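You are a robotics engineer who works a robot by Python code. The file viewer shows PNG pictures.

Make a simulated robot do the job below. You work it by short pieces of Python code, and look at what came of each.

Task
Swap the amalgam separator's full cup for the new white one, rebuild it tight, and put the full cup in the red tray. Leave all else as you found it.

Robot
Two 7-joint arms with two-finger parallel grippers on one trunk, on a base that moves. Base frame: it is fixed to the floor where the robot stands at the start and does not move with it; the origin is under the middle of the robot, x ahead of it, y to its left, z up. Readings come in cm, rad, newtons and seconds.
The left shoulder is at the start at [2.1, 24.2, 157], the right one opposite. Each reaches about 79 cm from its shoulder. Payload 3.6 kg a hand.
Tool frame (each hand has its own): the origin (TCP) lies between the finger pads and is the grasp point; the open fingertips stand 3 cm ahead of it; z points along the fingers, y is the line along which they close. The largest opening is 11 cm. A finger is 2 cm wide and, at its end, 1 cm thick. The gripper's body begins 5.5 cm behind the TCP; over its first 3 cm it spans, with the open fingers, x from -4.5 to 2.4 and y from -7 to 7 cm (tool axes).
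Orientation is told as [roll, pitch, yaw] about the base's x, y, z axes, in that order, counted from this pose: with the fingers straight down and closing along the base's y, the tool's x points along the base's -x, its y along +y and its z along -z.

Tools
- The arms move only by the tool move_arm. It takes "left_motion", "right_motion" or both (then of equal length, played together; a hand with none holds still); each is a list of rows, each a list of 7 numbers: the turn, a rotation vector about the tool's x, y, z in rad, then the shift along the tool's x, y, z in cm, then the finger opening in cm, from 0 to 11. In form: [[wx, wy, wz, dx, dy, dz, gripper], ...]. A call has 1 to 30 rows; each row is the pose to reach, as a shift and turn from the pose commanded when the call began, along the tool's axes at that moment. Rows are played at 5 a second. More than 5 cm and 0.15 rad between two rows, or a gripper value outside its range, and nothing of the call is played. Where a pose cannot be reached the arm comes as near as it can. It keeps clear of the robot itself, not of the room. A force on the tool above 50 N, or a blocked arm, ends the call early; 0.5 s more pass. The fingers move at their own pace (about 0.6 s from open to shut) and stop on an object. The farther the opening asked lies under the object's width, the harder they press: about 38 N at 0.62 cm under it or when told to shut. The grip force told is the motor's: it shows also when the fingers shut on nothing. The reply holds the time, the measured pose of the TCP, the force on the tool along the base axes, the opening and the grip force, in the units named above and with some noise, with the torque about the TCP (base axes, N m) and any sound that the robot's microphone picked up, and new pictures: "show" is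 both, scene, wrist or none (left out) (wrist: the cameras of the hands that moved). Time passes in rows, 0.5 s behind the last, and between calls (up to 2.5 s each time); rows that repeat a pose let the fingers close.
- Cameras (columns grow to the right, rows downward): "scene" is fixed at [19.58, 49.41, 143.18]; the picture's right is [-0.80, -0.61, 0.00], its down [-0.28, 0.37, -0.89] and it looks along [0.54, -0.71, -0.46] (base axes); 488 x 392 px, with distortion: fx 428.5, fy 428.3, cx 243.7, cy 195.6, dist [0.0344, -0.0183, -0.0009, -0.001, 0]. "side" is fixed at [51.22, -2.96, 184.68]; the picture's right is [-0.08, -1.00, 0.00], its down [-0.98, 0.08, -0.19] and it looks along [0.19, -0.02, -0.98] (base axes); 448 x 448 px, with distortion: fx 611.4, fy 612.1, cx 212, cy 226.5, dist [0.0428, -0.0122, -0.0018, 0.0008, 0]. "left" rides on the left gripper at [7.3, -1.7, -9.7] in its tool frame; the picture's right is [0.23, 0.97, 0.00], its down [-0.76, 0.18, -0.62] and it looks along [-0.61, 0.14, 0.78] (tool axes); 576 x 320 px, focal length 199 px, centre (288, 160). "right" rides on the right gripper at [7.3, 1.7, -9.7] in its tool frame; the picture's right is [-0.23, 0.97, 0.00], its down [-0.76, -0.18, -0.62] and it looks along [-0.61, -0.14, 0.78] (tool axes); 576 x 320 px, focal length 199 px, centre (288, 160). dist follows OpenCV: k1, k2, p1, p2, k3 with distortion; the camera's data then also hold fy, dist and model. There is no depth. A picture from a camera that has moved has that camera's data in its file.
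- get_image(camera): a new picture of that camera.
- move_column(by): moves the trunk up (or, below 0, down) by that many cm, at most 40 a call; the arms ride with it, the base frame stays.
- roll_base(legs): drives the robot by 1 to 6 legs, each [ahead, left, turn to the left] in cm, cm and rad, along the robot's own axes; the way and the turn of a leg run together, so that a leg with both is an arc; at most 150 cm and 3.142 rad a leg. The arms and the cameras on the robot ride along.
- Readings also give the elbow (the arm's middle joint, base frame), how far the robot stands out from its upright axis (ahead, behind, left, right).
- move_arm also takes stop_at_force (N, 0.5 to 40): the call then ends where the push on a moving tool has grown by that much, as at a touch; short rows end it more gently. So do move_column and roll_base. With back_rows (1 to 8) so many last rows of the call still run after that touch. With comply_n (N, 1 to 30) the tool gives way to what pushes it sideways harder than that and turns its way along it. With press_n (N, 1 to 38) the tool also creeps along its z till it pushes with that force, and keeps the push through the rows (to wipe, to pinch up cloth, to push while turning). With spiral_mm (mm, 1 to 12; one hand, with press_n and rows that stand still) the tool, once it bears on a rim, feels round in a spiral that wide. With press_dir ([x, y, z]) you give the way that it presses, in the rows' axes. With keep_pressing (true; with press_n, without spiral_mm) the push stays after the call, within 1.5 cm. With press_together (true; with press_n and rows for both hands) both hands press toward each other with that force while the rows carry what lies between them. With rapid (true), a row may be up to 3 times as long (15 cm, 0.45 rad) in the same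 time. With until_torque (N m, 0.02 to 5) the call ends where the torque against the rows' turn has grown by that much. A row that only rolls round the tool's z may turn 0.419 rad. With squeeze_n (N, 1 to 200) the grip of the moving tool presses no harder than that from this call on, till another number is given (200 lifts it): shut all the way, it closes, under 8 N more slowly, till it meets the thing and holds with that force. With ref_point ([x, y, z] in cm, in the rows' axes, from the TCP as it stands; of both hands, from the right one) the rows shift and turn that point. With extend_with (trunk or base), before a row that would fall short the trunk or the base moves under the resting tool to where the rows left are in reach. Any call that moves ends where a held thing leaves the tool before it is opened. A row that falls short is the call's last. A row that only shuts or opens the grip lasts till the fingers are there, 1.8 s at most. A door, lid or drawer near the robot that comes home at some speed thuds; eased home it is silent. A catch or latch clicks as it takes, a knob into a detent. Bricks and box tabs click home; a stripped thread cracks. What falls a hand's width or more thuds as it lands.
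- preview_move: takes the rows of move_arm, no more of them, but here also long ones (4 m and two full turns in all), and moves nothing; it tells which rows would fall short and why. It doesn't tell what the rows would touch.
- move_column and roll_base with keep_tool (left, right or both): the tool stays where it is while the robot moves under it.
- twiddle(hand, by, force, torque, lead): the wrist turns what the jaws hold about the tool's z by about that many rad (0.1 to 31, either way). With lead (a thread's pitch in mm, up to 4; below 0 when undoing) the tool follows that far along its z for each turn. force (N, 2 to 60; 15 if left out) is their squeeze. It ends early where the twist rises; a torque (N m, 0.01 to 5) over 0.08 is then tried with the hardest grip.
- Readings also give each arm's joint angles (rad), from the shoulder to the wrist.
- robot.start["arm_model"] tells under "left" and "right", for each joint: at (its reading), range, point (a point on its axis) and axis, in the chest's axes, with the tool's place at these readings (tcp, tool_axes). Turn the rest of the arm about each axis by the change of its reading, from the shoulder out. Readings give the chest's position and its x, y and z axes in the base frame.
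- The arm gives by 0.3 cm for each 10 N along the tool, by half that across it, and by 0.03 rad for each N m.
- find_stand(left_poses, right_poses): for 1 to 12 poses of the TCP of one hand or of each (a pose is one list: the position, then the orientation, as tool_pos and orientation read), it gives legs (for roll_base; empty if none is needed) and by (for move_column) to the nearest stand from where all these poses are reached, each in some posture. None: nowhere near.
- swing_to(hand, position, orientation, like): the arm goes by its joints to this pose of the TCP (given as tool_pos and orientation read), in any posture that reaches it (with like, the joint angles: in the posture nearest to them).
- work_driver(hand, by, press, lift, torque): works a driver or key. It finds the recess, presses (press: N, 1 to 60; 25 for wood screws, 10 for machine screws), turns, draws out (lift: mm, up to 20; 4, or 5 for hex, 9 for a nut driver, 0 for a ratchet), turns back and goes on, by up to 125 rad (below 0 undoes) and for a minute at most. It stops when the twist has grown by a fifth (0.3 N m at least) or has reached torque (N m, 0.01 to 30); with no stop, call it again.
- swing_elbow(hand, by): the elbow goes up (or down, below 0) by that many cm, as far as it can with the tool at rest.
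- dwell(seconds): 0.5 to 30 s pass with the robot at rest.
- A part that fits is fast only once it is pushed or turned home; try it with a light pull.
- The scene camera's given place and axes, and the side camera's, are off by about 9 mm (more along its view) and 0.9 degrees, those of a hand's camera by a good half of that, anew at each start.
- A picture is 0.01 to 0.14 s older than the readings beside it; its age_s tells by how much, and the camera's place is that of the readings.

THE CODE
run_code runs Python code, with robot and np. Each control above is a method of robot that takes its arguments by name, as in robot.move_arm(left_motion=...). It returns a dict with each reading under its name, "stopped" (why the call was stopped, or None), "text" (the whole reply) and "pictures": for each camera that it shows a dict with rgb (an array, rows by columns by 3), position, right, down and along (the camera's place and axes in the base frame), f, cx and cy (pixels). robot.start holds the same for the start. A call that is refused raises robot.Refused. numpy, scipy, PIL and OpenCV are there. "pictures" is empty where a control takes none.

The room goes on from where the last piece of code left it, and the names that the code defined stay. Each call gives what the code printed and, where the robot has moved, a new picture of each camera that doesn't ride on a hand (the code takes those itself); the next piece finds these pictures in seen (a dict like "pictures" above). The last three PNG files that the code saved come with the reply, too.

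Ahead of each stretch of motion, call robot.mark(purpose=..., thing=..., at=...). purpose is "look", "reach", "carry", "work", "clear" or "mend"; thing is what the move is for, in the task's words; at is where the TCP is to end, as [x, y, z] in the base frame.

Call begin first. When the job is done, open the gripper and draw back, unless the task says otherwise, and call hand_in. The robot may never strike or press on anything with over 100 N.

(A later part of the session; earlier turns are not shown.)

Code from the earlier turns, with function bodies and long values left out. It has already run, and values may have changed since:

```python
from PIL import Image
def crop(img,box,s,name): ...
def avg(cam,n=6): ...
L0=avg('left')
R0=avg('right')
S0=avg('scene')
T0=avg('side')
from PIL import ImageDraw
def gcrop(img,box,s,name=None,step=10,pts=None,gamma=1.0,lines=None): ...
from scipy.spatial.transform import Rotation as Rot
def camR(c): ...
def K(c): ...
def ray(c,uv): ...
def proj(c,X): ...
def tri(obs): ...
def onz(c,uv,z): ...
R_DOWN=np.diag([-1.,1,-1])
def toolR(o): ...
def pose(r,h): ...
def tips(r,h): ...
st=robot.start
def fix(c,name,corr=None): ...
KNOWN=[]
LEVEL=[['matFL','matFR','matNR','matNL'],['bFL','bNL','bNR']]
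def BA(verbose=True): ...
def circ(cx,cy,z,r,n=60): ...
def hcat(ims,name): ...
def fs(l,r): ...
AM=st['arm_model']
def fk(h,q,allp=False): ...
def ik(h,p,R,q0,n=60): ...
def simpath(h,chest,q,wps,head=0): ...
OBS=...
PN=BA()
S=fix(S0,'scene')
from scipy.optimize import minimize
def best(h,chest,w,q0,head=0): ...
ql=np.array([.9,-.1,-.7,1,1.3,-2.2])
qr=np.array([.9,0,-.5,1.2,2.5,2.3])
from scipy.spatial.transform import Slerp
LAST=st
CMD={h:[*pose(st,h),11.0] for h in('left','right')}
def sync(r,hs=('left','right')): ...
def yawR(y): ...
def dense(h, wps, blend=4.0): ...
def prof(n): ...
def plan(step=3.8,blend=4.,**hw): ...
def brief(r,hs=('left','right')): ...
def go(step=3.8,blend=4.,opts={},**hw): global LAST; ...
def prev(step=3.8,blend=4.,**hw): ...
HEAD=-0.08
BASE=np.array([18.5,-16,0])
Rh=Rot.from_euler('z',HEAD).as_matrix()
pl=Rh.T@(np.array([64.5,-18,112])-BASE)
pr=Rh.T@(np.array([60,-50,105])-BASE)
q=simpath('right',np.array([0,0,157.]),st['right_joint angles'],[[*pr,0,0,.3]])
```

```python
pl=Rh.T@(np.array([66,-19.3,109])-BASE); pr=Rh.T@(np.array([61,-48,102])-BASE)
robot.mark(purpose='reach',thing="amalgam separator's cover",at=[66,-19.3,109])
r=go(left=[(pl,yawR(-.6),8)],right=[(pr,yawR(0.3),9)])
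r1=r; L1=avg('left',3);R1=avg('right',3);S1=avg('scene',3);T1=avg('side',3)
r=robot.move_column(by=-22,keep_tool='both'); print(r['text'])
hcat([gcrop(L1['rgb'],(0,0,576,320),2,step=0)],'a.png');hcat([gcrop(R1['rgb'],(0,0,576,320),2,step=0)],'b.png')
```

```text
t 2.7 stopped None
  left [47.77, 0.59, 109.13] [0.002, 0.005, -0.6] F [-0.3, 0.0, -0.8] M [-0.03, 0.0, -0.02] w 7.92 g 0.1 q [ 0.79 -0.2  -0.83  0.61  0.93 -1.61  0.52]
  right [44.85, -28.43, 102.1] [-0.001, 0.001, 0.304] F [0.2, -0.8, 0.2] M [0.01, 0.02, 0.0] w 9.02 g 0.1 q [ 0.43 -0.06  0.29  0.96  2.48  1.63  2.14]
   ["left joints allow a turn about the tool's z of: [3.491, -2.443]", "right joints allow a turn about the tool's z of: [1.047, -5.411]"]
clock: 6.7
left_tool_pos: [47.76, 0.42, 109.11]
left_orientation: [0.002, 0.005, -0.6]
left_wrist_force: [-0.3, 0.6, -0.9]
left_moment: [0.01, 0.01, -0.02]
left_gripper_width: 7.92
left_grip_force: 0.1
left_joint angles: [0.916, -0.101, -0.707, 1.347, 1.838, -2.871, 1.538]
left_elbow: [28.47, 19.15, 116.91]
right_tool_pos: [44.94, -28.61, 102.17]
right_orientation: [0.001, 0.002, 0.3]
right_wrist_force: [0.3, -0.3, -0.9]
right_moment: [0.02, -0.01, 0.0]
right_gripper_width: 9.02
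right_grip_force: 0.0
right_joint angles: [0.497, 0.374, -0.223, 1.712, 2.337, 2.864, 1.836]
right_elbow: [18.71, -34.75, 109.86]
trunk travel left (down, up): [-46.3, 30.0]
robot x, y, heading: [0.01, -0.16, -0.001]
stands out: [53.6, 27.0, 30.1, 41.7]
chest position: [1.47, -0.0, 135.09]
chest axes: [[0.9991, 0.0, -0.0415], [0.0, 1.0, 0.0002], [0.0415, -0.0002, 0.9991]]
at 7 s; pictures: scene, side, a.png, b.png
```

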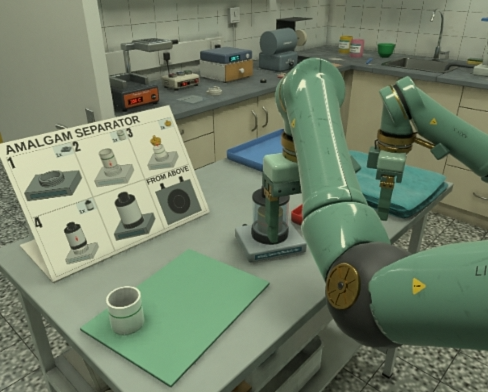

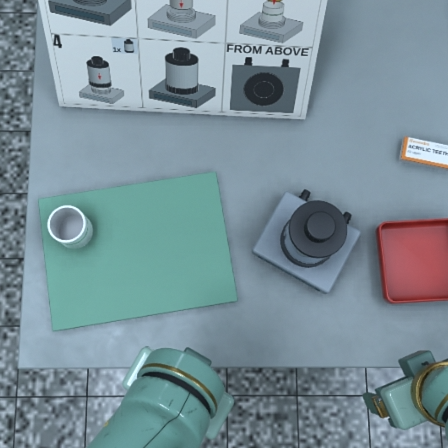

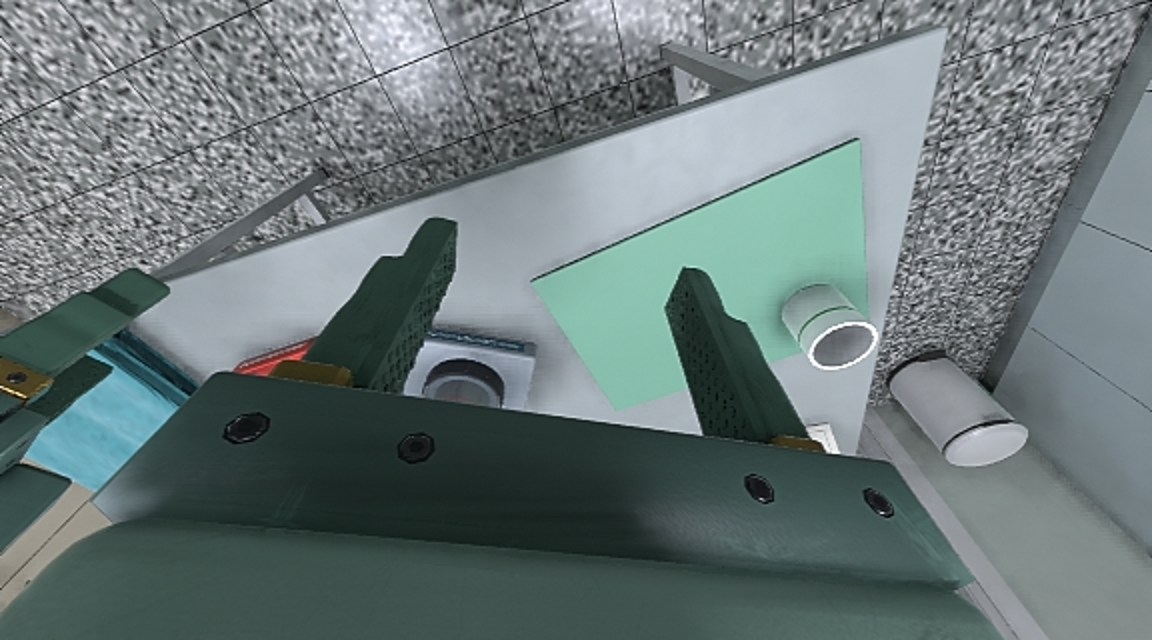

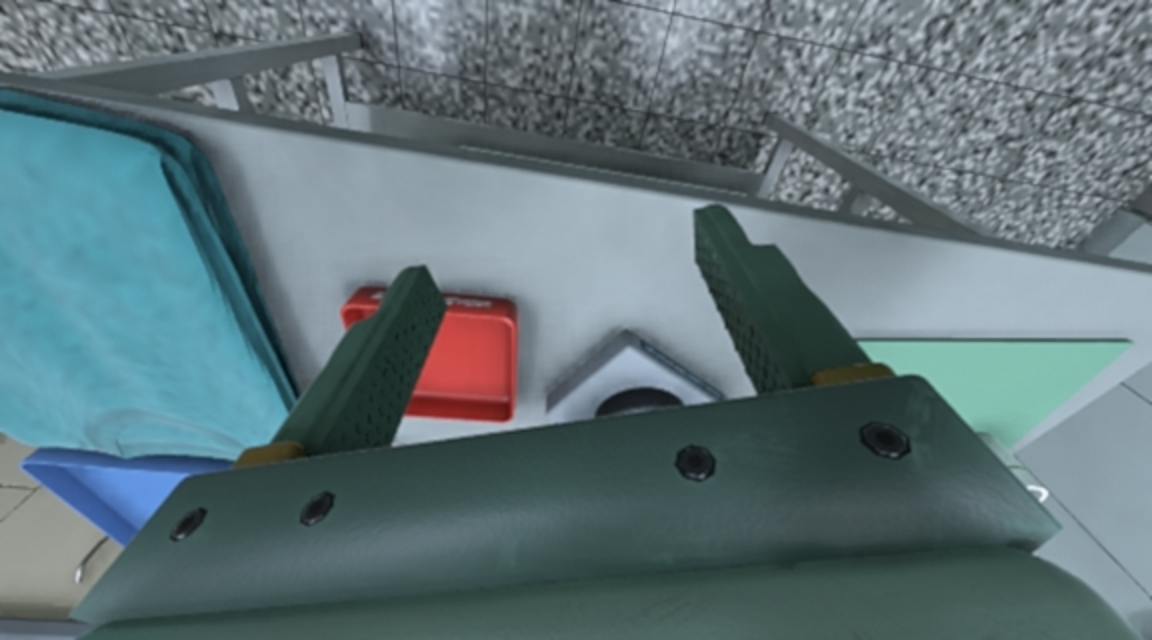

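```python
sync(r)
def tiles(items,name,half=14,s=12,gamma=.9):
    ims=[]
    for lab,cn,c,X in items:
        uv=proj(fix(c,cn),X); u,v=np.round(uv.mean(0)).astype(int)
        im=gcrop(c['rgb'],(u-half,v-half,u+half,v+half),s,step=5,pts=uv,gamma=gamma); ImageDraw.Draw(im).text((40,im.height-14),'%s %s %s'%(lab,cn,np.round(uv.mean(0),1)),fill=(255,0,0)); ims.append(im)
    w=ims[0].width; n=max(1,1400//w); o=Image.new('RGB',(w*min(n,len(ims)),w*((len(ims)+n-1)//n)))
    for i,im in enumerate(ims): o.paste(im,(w*(i%n),w*(i//n)))
    o.save(name)
tl=tips(r1,'left');tr=tips(r1,'right')
tiles([(k,'left',L1,PN[k]) for k in('matNR','matNL','matFR','bNL')]+[(k,'right',R1,PN[k]) for k in('matNL','bNR')]+[('tip','scene',S1,t[i:i+4]) for t in(tl,tr) for i in(0,4)],'a.png')
c=PN['cuptop']
tiles([('cup','left',L1,circ(*c,2.72))],'b.png',half=30,s=14)
```

```text
at 7 s; pictures: a.png, b.png
```

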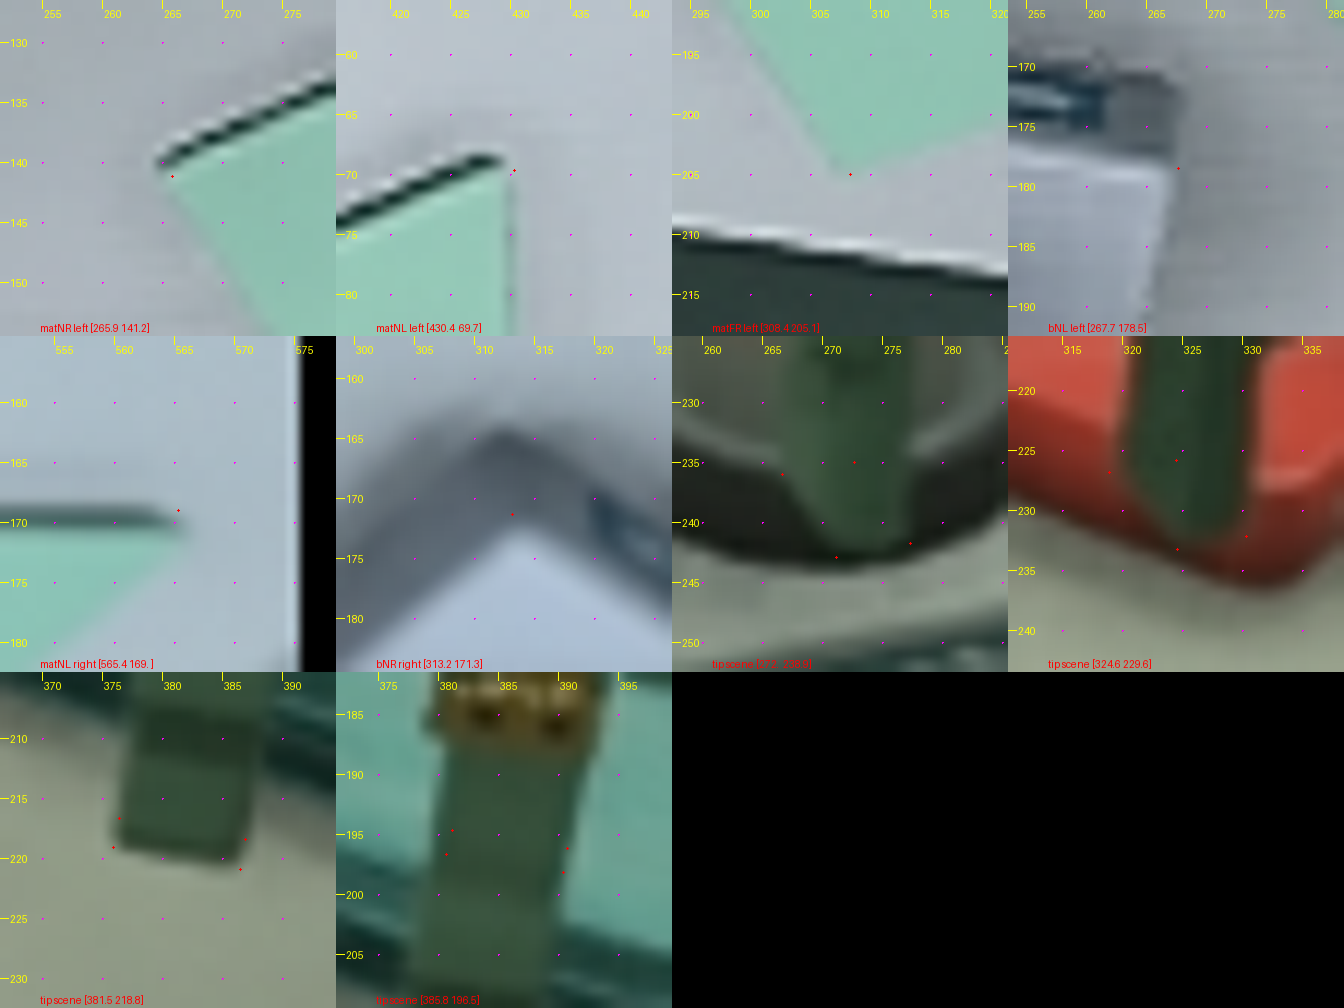

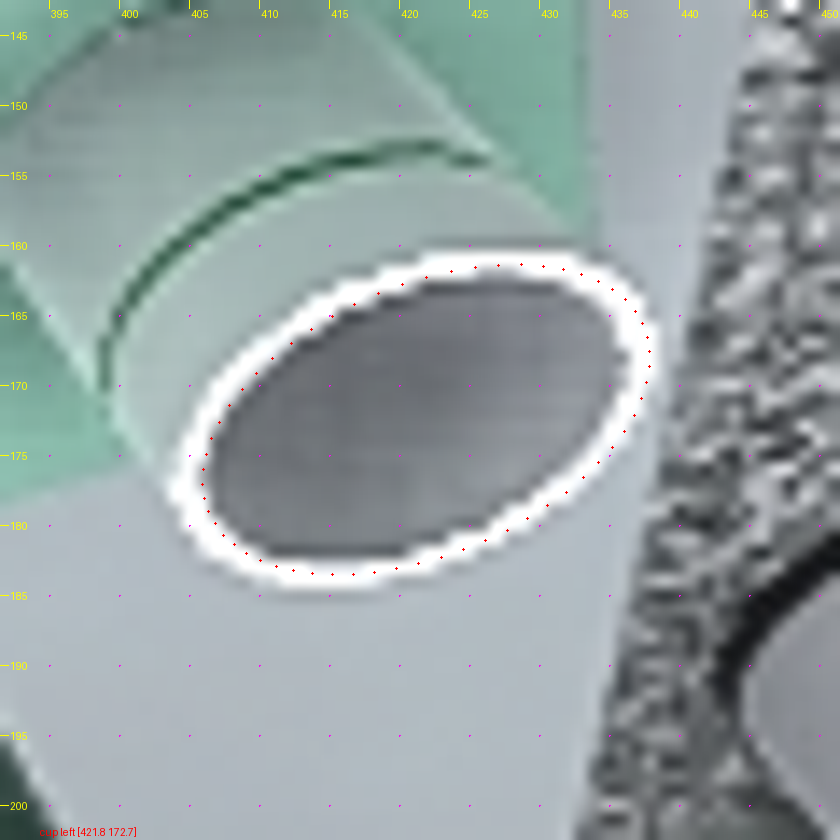

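```python
cuv=proj(fix(L1,'left'),PN['cuptop'])[0]+[-.7,-.1]
OBS+=[('matNR','left',L1,(264.8,141),.6),('matNL','left',L1,(429.6,69.3),.6),('matFR','left',L1,(307.7,205.3),.6),('bNL','left',L1,(267.3,178.3),.7),('cuptop','left',L1,tuple(cuv),.5),
      ('matNL','right',R1,(566.5,170.5),1.2),('bNR','right',R1,(313.8,171.9),.7)]
PN=BA(); S=fix(S0,'scene');T=fix(T0,'side')
# leg is an arc: chord is turned by half the turn
d=Rot.from_euler('z',-HEAD/2).as_matrix()@(BASE-[0,-.16,0])
r=robot.roll_base(legs=[[float(d[0]),float(d[1]),HEAD]]); print(r['text']); sync(r); r2=r
L2=avg('left',3);R2=avg('right',3)
gcrop(L2['rgb'],(0,0,576,320),2.5,'a.png',step=0,pts=proj(fix(L2,'left'),np.vstack([circ(*PN['knob'],2.03),circ(*PN['knob'][:2],97.8,4.2)])));gcrop(R2['rgb'],(0,0,576,320),2.5,'b.png',step=0)
```

```text
cost 31.531818502240966 78 max 1.7091210899432006
scene [-0.005 -0.017 -0.004 -0.208  0.921  0.058]
side [ 0.006  0.006  0.002  0.218 -0.378  0.487]
left [ 0.005  0.     0.012  0.198 -0.048  0.234]
right [-0.007  0.01  -0.005  0.441 -0.102  0.969]
bFL [ 75.859 -17.842  87.546] [0.221 0.139 0.191]
bNL [ 66.571 -11.392  87.55 ] [0.174 0.116 0.19 ]
bNR [ 58.852 -22.662  87.55 ] [0.148 0.098 0.189]
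cuptop [72.459 17.129 91.784] [0.218 0.172 0.201]
knob [ 67.401 -20.227 100.406] [0.187 0.149 0.201]
matFL [78.481 22.991 85.556] [0.256 0.22  0.208]
matFR [80.716 -6.71  85.556] [0.246 0.144 0.208]
matNL [56.728 21.294 85.557] [0.147 0.179 0.206]
matNR [58.993 -8.368 85.556] [0.144 0.108 0.207]
sh1 [ 58.94  -77.302  13.755] [0.661 1.408 1.932]
sh2 [ 58.84  -77.405  45.742] [0.623 1.331 1.395]
clock: 9.9
left_tool_pos: [66.44, -18.93, 109.13]
left_orientation: [0.001, 0.004, -0.681]
left_wrist_force: [0.1, 0.6, -0.8]
left_moment: [-0.02, -0.01, -0.03]
left_gripper_width: 7.92
left_grip_force: 0.2
left_joint angles: [0.916, -0.105, -0.703, 1.344, 1.833, -2.871, 1.532]
left_elbow: [48.83, 0.97, 116.72]
right_tool_pos: [61.21, -47.78, 102.04]
right_orientation: [0.001, 0.001, 0.22]
right_wrist_force: [-0.1, 0.2, -0.2]
right_moment: [0.02, 0.02, 0.01]
right_gripper_width: 9.02
right_grip_force: 0.1
right_joint angles: [0.496, 0.372, -0.223, 1.71, 2.335, 2.862, 1.836]
right_elbow: [34.91, -51.97, 109.74]
trunk travel left (down, up): [-46.3, 30.0]
robot x, y, heading: [18.8, -15.57, -0.084]
stands out: [53.6, 30.7, 30.0, 41.6]
chest position: [20.33, -15.82, 134.96]
chest axes: [[0.9959, -0.08, -0.0417], [0.0801, 0.9968, 0.0002], [0.0416, -0.0035, 0.9991]]
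at 10 s; pictures: scene, side, a.png, b.png
```

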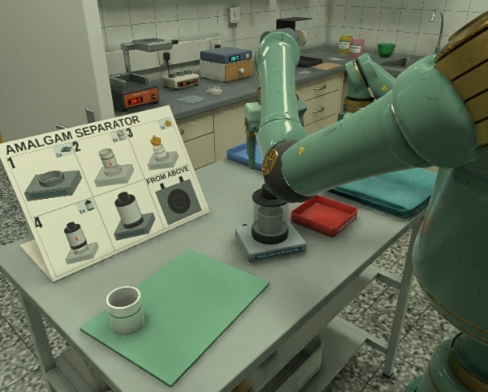

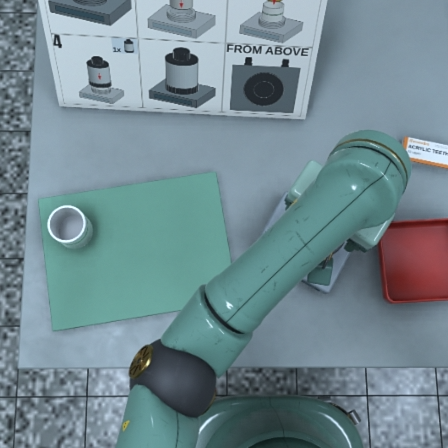

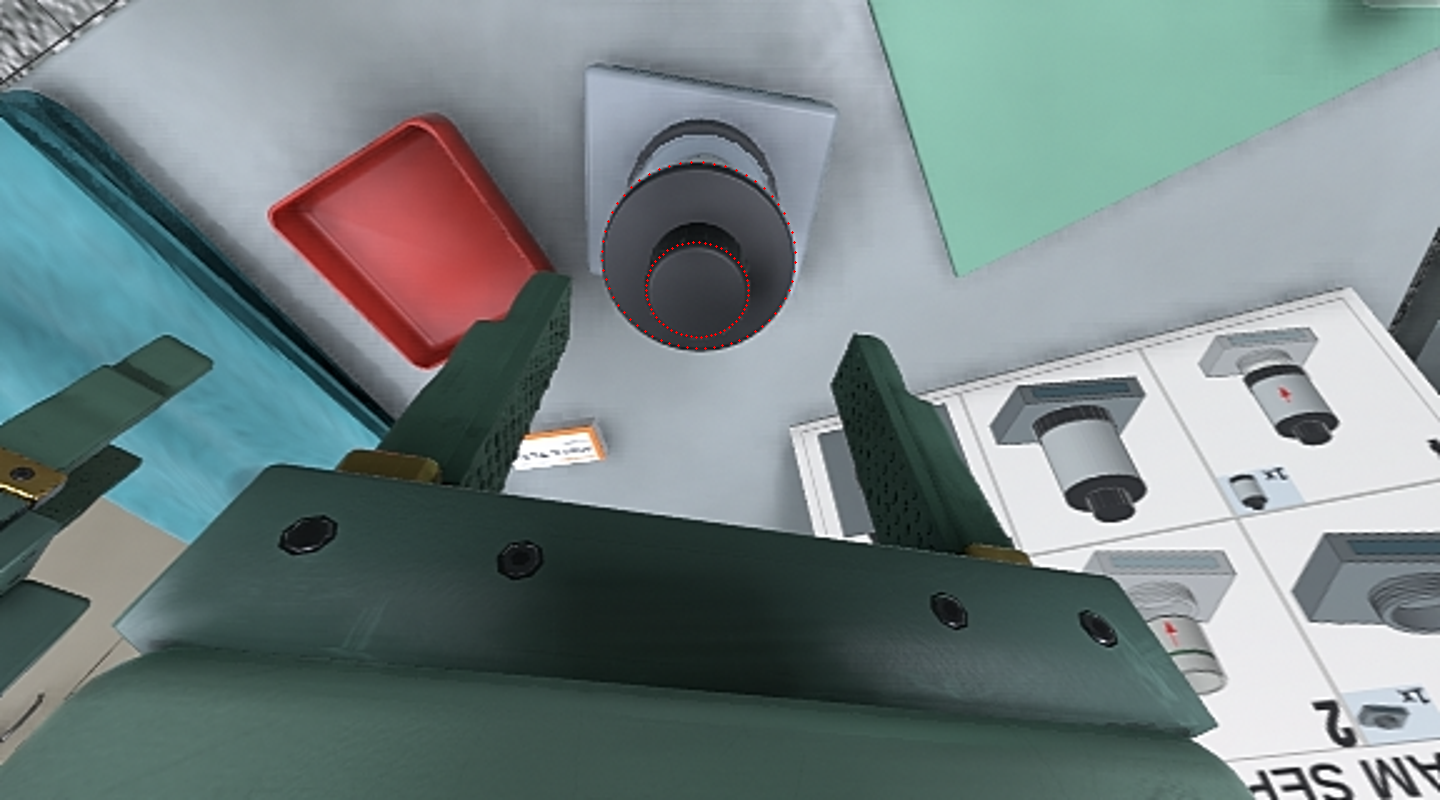

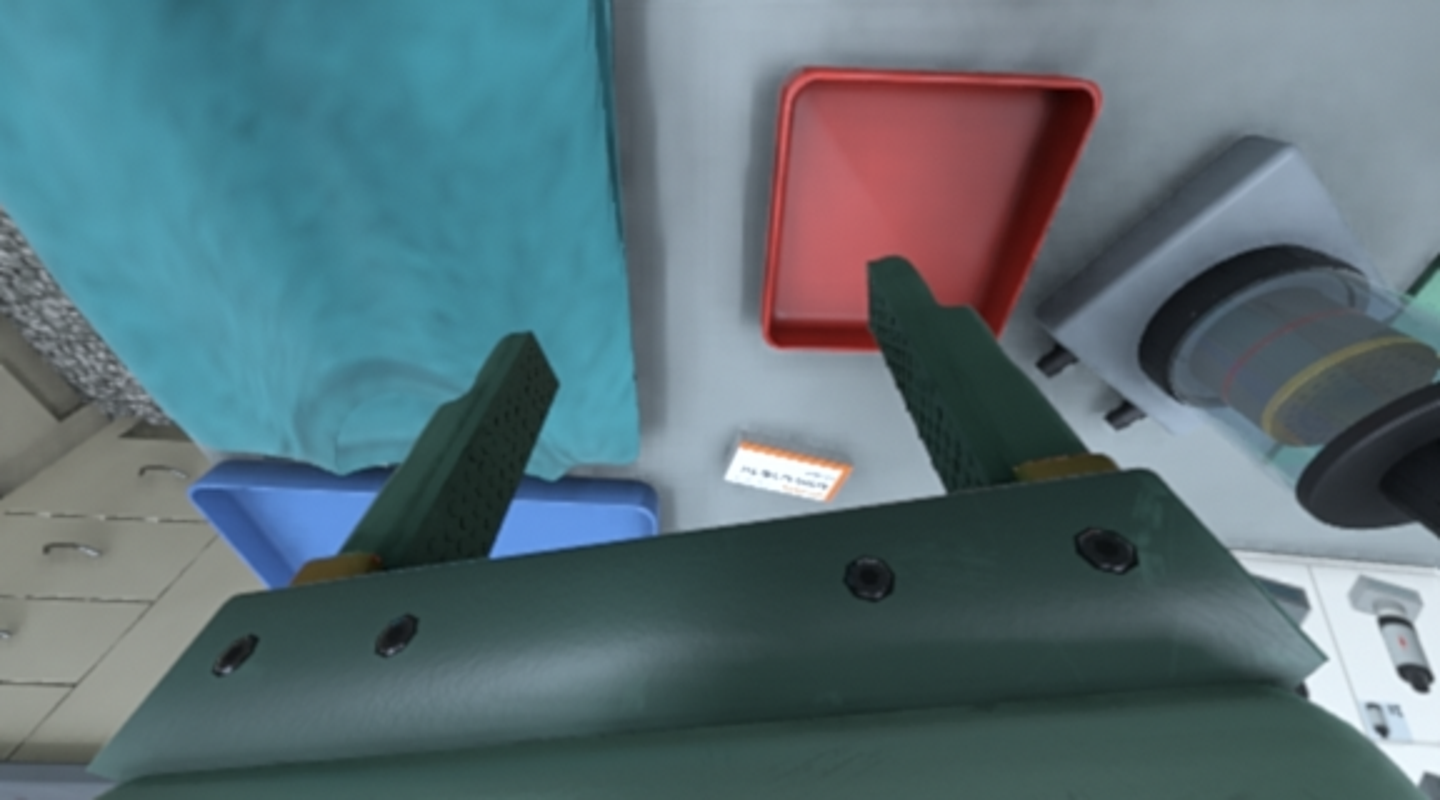

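```python
for i in range(3): print(robot.get_image(camera='left')['pictures']['left']['position'])
k=PN['knob']; tl=tips(r2,'left')
bFR=PN['bFL']+PN['bNR']-PN['bNL']
tiles([(n,'left',L2,PN[n]) for n in('matFR','bNL','bNR')]+[('bFR','left',L2,bFR),('bFR','right',R2,bFR),('bNR','right',R2,PN['bNR']),('bFR','side',T0,bFR)]+[('tip%d'%i,'left',L2,tl[i]) for i in(0,1,4,5)],'a.png')
tiles([('knob','left',L2,np.vstack([circ(*k,2.0),circ(*k[:2],97.9,4.16),circ(*k[:2],87.7,4.2)]))],'b.png',half=55,s=10,gamma=.7)
gcrop(R2['rgb'],(400,40,576,225),6,'c.png',gamma=.7,step=0,pts=proj(fix(R2,'right'),np.vstack([circ(*k[:2],z,r_) for z,r_ in[(98.2,2),(98.0,4.16),(87.7,4.2),(89.8,4.2),(94.1,2.9)]])))
```

```text
[ 59.7  -15.82 118.81]
[ 59.7  -15.82 118.81]
[ 59.7  -15.82 118.81]
at 10 s; pictures: a.png, b.png, c.png
```

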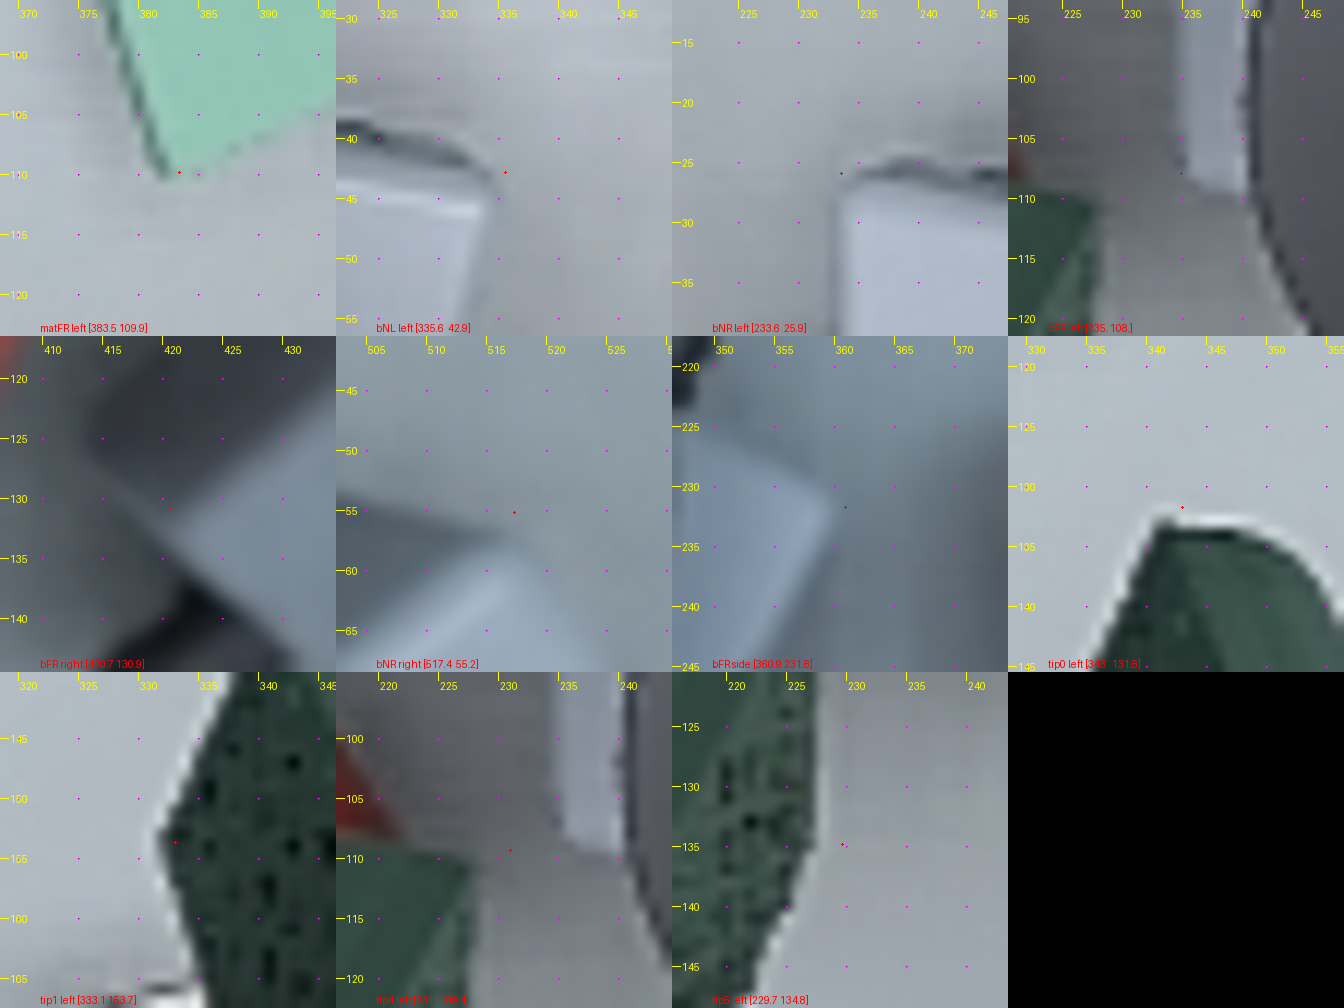

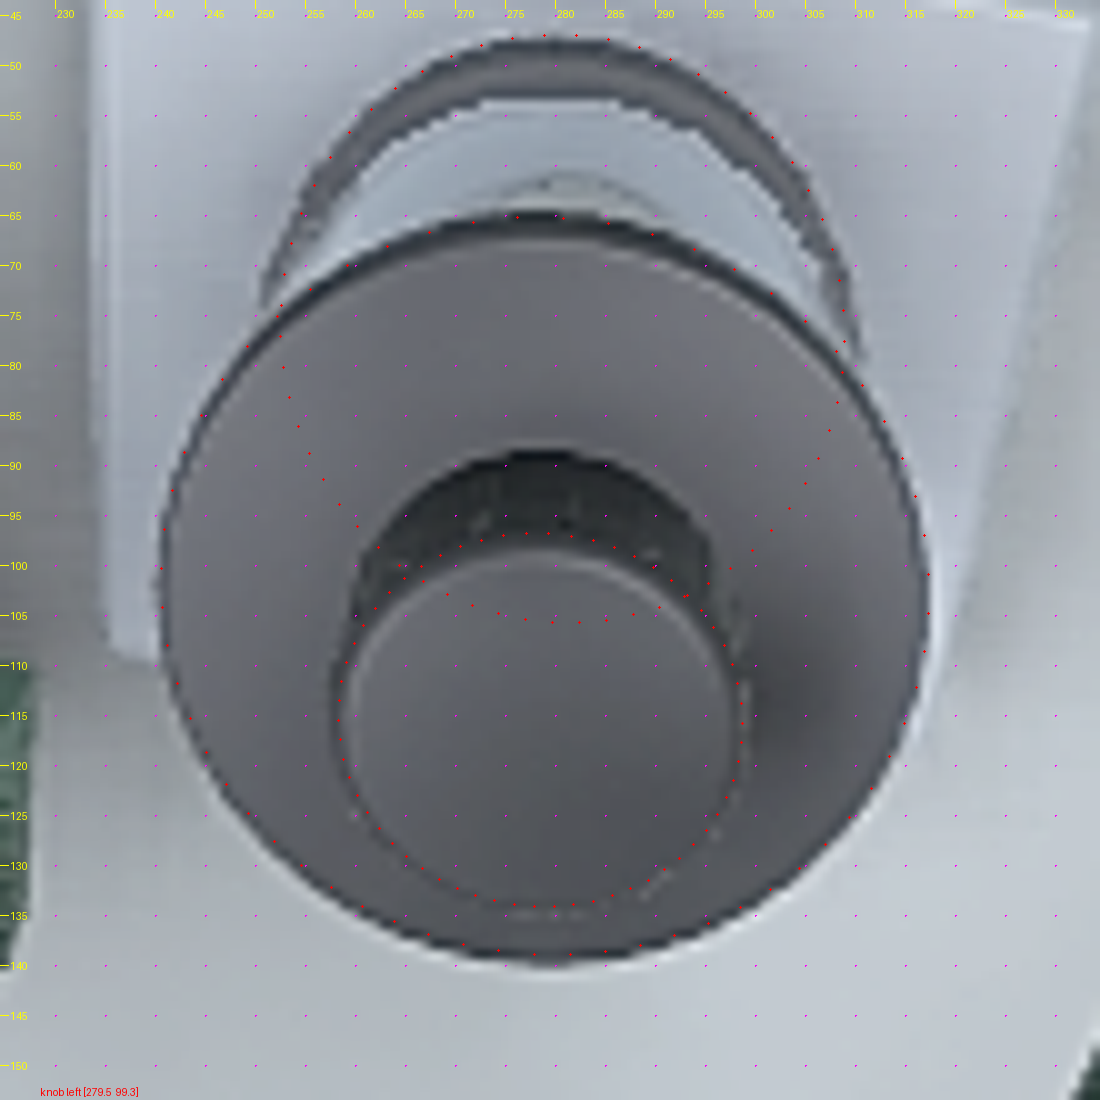

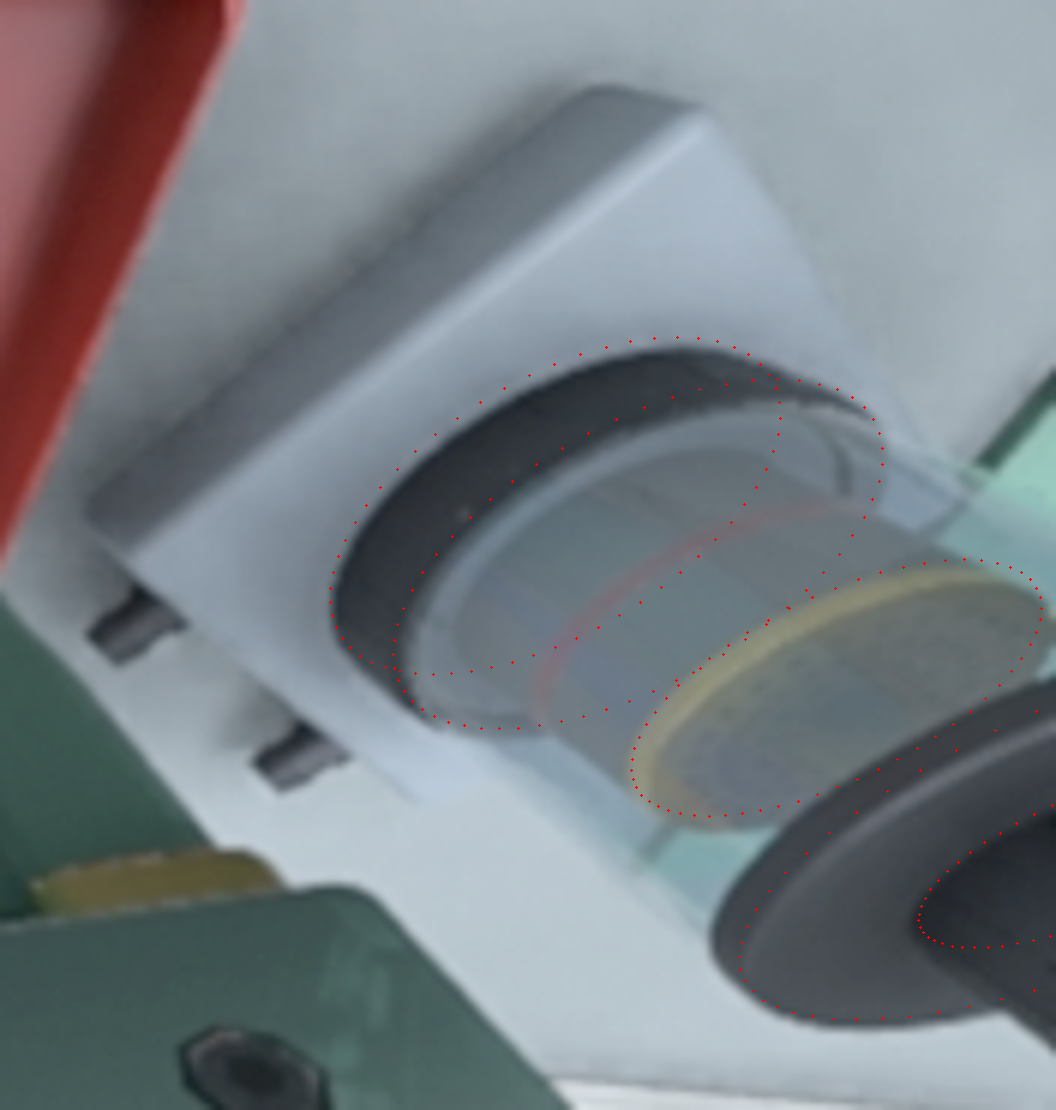

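```python
for rr,c,h in((st,L0,'left'),(r1,L1,'left'),(r2,L2,'left'),(st,R0,'right'),(r1,R1,'right'),(r2,R2,'right'),(st,st['pictures']['left'],'left'),(st,st['pictures']['right'],'right')):
    p,R=pose(rr,h); print(h,R.T@(c['position']-p),R.T@c['along'],R.T@c['right'])
```

```text
left [ 7.259 -1.677 -9.653] [-0.605  0.144  0.783] [ 0.228  0.974 -0.002]
left [ 7.326 -1.882 -9.637] [-0.608  0.143  0.781] [ 0.228  0.974 -0.001]
left [ 7.233 -1.817 -9.653] [-0.606  0.143  0.782] [ 0.229  0.973 -0.001]
right [ 7.312  1.713 -9.679] [-0.606 -0.141  0.783] [-0.227  0.974 -0.   ]
right [ 7.348  1.653 -9.794] [-0.608 -0.144  0.781] [-0.23   0.973  0.001]
right [ 7.262  1.672 -9.771] [-0.607 -0.141  0.782] [-0.226  0.974  0.   ]
left [ 7.259 -1.677 -9.653] [-0.605  0.144  0.783] [ 0.228  0.974 -0.002]
right [ 7.312  1.713 -9.679] [-0.606 -0.141  0.783] [-0.227  0.974 -0.   ]
at 10 s; pictures: none, as the robot has not moved
```

```python
def mount(h):
    s=-1 if h=='left' else 1
    al=np.array([-.6067,-.1425*s,.782]); al/=np.linalg.norm(al); ri=np.array([-.2285*s,.9735,0]); ri-=al*(ri@al); ri/=np.linalg.norm(ri)
    return np.array([7.29,1.71*s,-9.69]),np.stack([ri,np.cross(al,ri),al],1)
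def campose(c,h):
    t,M=mount(h); R=camR(c)@M.T; return np.array(c['position'])-R@t,R
def ctips(c,h,w):
    p,R=campose(c,h); w=w/2
    return np.array([p+R@np.array([sx,sy*(w+t),3]) for sy in(1,-1) for t in (0,1) for sx in (1,-1)])
eul=lambda R:Rot.from_matrix(R@R_DOWN).as_euler('xyz')
for c,h in((L0,'left'),(L1,'left'),(L2,'left'),(R0,'right'),(R1,'right'),(R2,'right')): p,R=campose(c,h); print(h,p,eul(R))
print(pl,pr)
KNOWN=[x for x in KNOWN if x[0]=='scene']
t=ctips(L0,'left',11)
for i,uv in zip((0,1,4,5),((360.5,137.0),(350.2,156.5),(204.3,105.3),(205.3,130.5))): KNOWN.append(('left',L0,t[i],uv,1.0))
t=ctips(L2,'left',7.95)
for i,uv in zip((0,1,4,5),((340.8,132.8),(331.4,153.3),(228.2,110.3),(227.6,134.8))): KNOWN.append(('left',L2,t[i],uv,1.0))
t=ctips(R0,'right',11)
for i,uv in zip((0,1,4,5),((362,100.5),(362.2,127),(199.5,134.2),(211,155.5))): KNOWN.append(('right',R0,t[i],uv,1.0))
kuv=proj(fix(L2,'left'),PN['knob'])[0]+[-.1,.8]
OBS+=[('knob','left',L2,tuple(kuv),.5),('matFR','left',L2,(382.4,110.8),.6),('bNL','left',L2,(334.6,44.5),1),('bNR','left',L2,(233.3,26.8),1),
('bFR','left',L2,(235.2,109.2),.8),('bFR','right',R2,(420.3,132.3),1),('bFR','side',T0,(360.6,231),.6),('bNR','right',R2,(517,57.5),1.2)]
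LEVEL[1].append('bFR')
PN=BA(); S=fix(S0,'scene');T=fix(T0,'side')
for cn,c,X,uv,s in KNOWN: print(cn,np.round(proj(fix(c,cn),X)[0]-uv,1),end='; ')
```

```text
left [ 34.837   0.908 114.157] [ 0.001  0.001 -0.001]
left [ 47.662   0.458 109.094] [ 0.003  0.003 -0.601]
left [ 66.42  -19.036 109.091] [ 0.002  0.004 -0.68 ]
right [ 35.38  -31.682 107.651] [-0.001  0.     0.001]
right [ 44.827 -28.52  102.216] [-0.002 -0.     0.303]
right [ 61.24  -47.795 102.117] [0.001 0.002 0.223]
[ 47.612   0.507 109.   ] [ 44.921 -28.501 102.   ]
cost 37.9604282425039 100 max 1.7985101623042357
scene [-0.006 -0.017 -0.004 -0.239  0.857 -0.172]
side [ 0.007  0.006  0.003  0.141 -0.366  0.324]
left [ 0.005 -0.     0.013  0.268 -0.076  0.246]
right [-0.008  0.007 -0.006  0.492 -0.164  0.94 ]
bFL [ 76.007 -17.871  87.453] [0.116 0.107 0.106]
bFR [ 68.37  -29.13   87.457] [0.089 0.092 0.105]
bNL [ 66.702 -11.422  87.455] [0.09  0.087 0.105]
bNR [ 58.947 -22.681  87.457] [0.071 0.071 0.103]
cuptop [72.623 17.21  91.661] [0.144 0.117 0.153]
knob [ 67.502 -20.234 100.361] [0.086 0.071 0.176]
matFL [78.686 23.091 85.399] [0.172 0.147 0.138]
matFR [80.925 -6.758 85.398] [0.127 0.103 0.138]
matNL [56.835 21.395 85.4  ] [0.112 0.123 0.137]
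matNR [59.097 -8.372 85.399] [0.093 0.092 0.137]
sh1 [ 59.246 -78.082  12.69 ] [0.622 1.335 1.784]
sh2 [ 59.119 -78.124  45.023] [0.58  1.258 1.288]
scene [0.1 0.2]; scene [-0.2 -0.1]; scene [ 0.2 -0.3]; scene [-0.  -0.2]; scene [-0.2  0.1]; scene [-0.2 -0.1]; scene [0.  0.1]; scene [-0.3 -0. ]; left [-0.1 -0.9]; left [-0.9  0.8]; left [ 0.4 -0.2]; left [0.3 0.8]; left [ 0.  -0.6]; left [-0.3  0.7]; left [ 0.3 -0.5]; left [-0.2  0.4]; right [ 0.1 -0.6]; right [-0.4  0.7]; right [-0.4 -0.5]; right [1.2 0.4];
at 10 s; pictures: none, as the robot has not moved
```

```python
CMD['left'][:2]=campose(L2,'left'); CMD['right'][:2]=campose(R2,'right')
CMD['left'][0]=CMD['left'][0]*[1,1,0]+[0,0,109.05]
AX=np.array([67.5,-20.25])
def at(z,xy=None): return np.r_[AX if xy is None else xy,z]
def grip(h,w,n=1,**o):
    global LAST
    r=robot.move_arm(**{h+'_motion':[[0,0,0,0,0,0,w]]*n},**o); CMD[h][2]=w; LAST=r; brief(r,[h]); return r
def look(h,n=2):
    c=avg(h,n); p,R=campose(c,h); print('  cam-pose',h,p,eul(R),'cmd',CMD[h][0],eul(CMD[h][1])); return c
robot.mark(purpose='reach',thing="amalgam separator's cover",at=[67.5,-20.25,101.6])
r=go(left=[(at(105),yawR(-1.5),6.5),(at(101.6),yawR(-1.6),6.0)])
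L3=look('left')
k=PN['knob']
tiles([('knob','left',L3,np.vstack([circ(*k,2.0),circ(*k[:2],98.1,4.16)]))],'a.png',half=75,s=7,gamma=.7)
S3=avg('scene',3);gcrop(S3['rgb'],(225,150,320,270),8,'b.png',gamma=.7,step=0)
```

```text
t 12.5 stopped None
  left [67.36, -19.96, 101.78] [-0.002, -0.002, -1.597] F [-0.5, -0.7, -0.6] M [0.01, -0.03, -0.03] w 5.91 g 0.0 q [ 0.9  -0.09 -0.83  1.16  1.4  -2.29  0.14]
   ["left joints allow a turn about the tool's z of: [3.142, -2.967]"]
  cam-pose left [ 67.284 -19.986 101.886] [-0.001 -0.002 -1.598] cmd [ 67.5  -20.25 101.6 ] [ 0.   0.  -1.6]
at 12 s; pictures: scene, side, a.png, b.png
```

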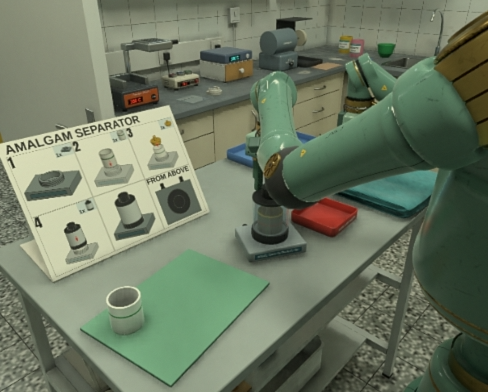

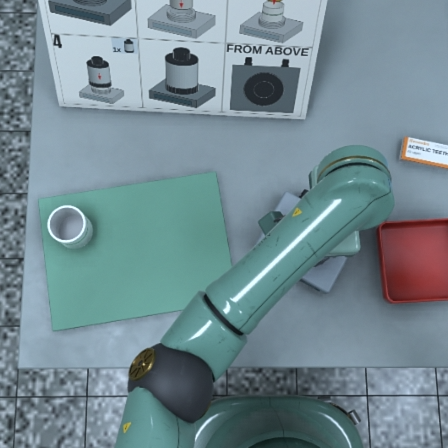

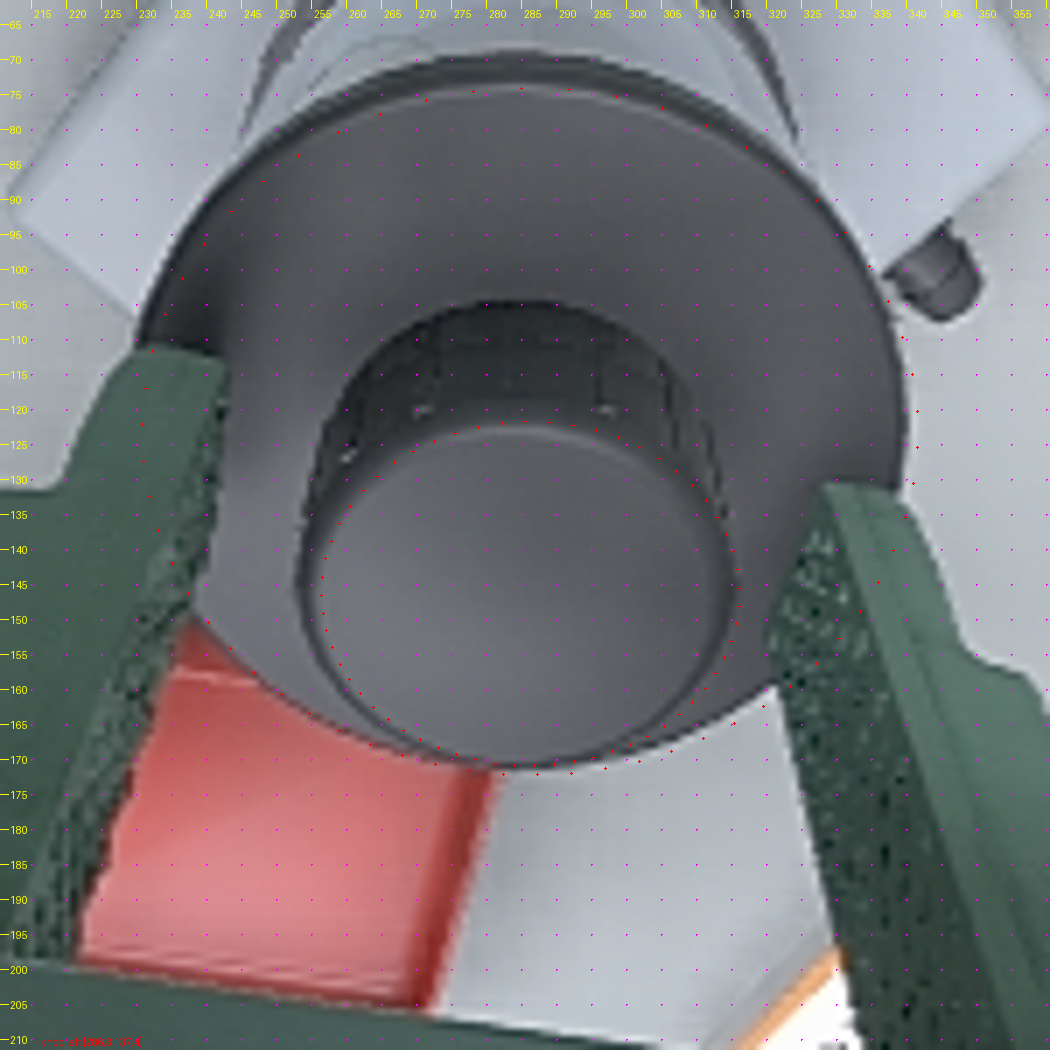

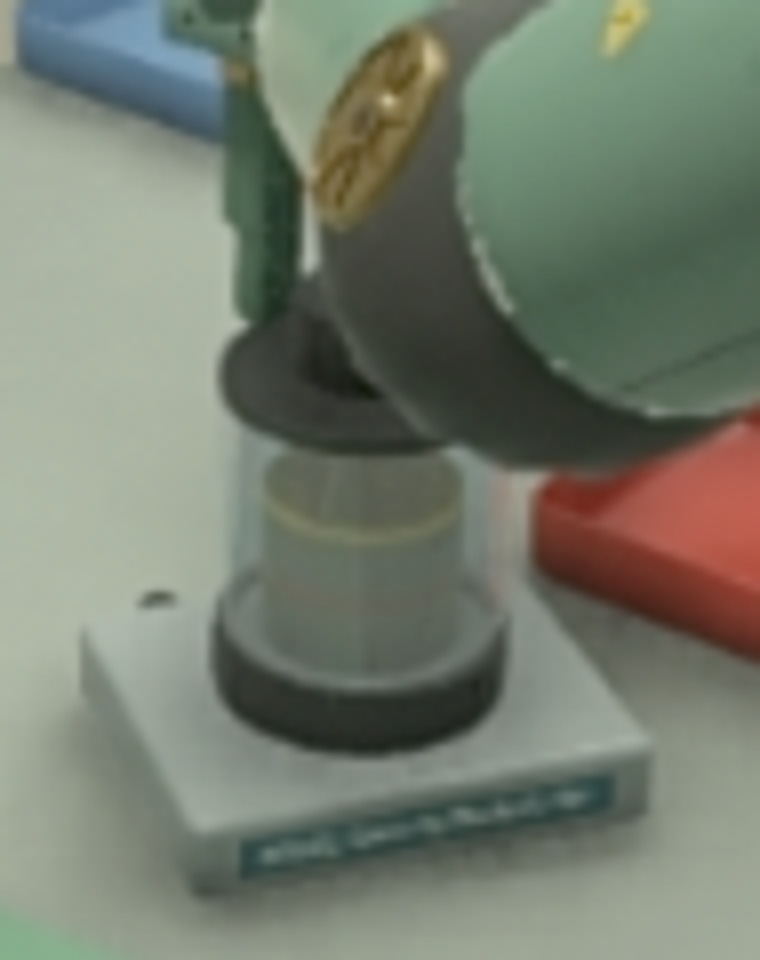

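```python
kn=onz(fix(L3,'left'),proj(fix(L3,'left'),k)[0]+[-1.6,-.3],k[2]); p3,_=campose(L3,'left'); print(kn,kn-p3)
AX=np.array([67.45,-20.22]); CMD['left'][0]=np.r_[AX-(kn-p3)[:2],101.85]
rows,end=plan(left=[(at(101.55),yawR(-1.6),5.0)])
rows['left_motion'].append(rows['left_motion'][-1][:6]+[0.0])
r=robot.move_arm(**rows); CMD['left']=end['left']; CMD['left'][2]=0.0; brief(r,['left'])
L4=look('left')
```

```text
[ 67.392 -20.23  100.361] [ 0.108 -0.244 -1.525]
t 13.4 stopped None
  left [67.3, -20.15, 101.63] [-0.002, -0.001, -1.597] F [-3.7, 4.2, 4.4] M [0.0, 0.02, -0.02] w 4.03 g 37.7 q [ 0.9  -0.1  -0.83  1.14  1.39 -2.28  0.12]
   ["left joints allow a turn about the tool's z of: [3.142, -2.967]"]
  cam-pose left [ 67.321 -20.137 101.626] [-0.002 -0.001 -1.6  ] cmd [ 67.45 -20.22 101.55] [ 0.   0.  -1.6]
at 13 s; pictures: scene, side
```

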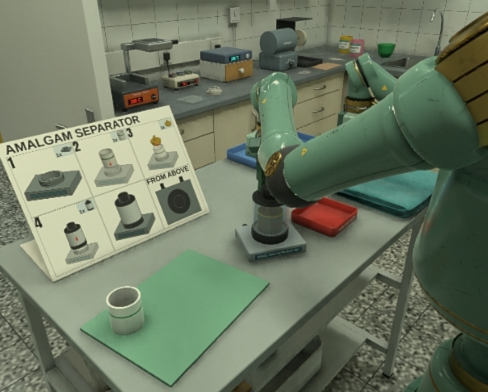

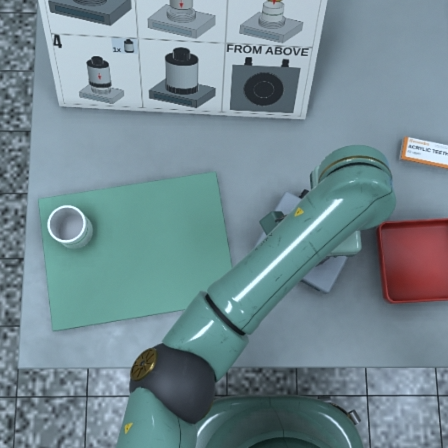

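```python
robot.mark(purpose='work',thing="amalgam separator's cover",at=[67.4,-20.2,102])
AX=np.array([67.40,-20.18])
r=go(step=2.5,left=[(at(101.7),yawR(-1.35),0)])
S4=avg('scene',3);R4=avg('right',2);L5=look('left')
hcat([gcrop(S3['rgb'],(225,180,320,270),6,gamma=.7),gcrop(S4['rgb'],(225,180,320,270),6,gamma=.7)],'a.png')
hcat([gcrop(R2['rgb'],(400,40,576,225),4,gamma=.7,step=20),gcrop(R4['rgb'],(400,40,576,225),4,gamma=.7,step=20)],'b.png')
hcat([gcrop(L4['rgb'],(200,20,380,200),4,gamma=.6,step=20),gcrop(L5['rgb'],(200,20,380,200),4,gamma=.6,step=20)],'c.png')
```

```text
t 14.7 stopped None
  left [67.35, -20.17, 101.65] [-0.003, 0.003, -1.359] F [-4.8, 5.3, 1.3] M [0.02, 0.03, -0.22] w 4.03 g 37.7 q [ 0.9  -0.11 -0.81  1.13  1.37 -2.29  0.36]
   ["left joints allow a turn about the tool's z of: [3.316, -2.618]"]
  cam-pose left [ 67.393 -20.168 101.789] [-0.001  0.004 -1.36 ] cmd [ 67.4  -20.18 101.7 ] [ 0.    0.   -1.35]
at 15 s; pictures: scene, side, a.png, b.png, c.png
```

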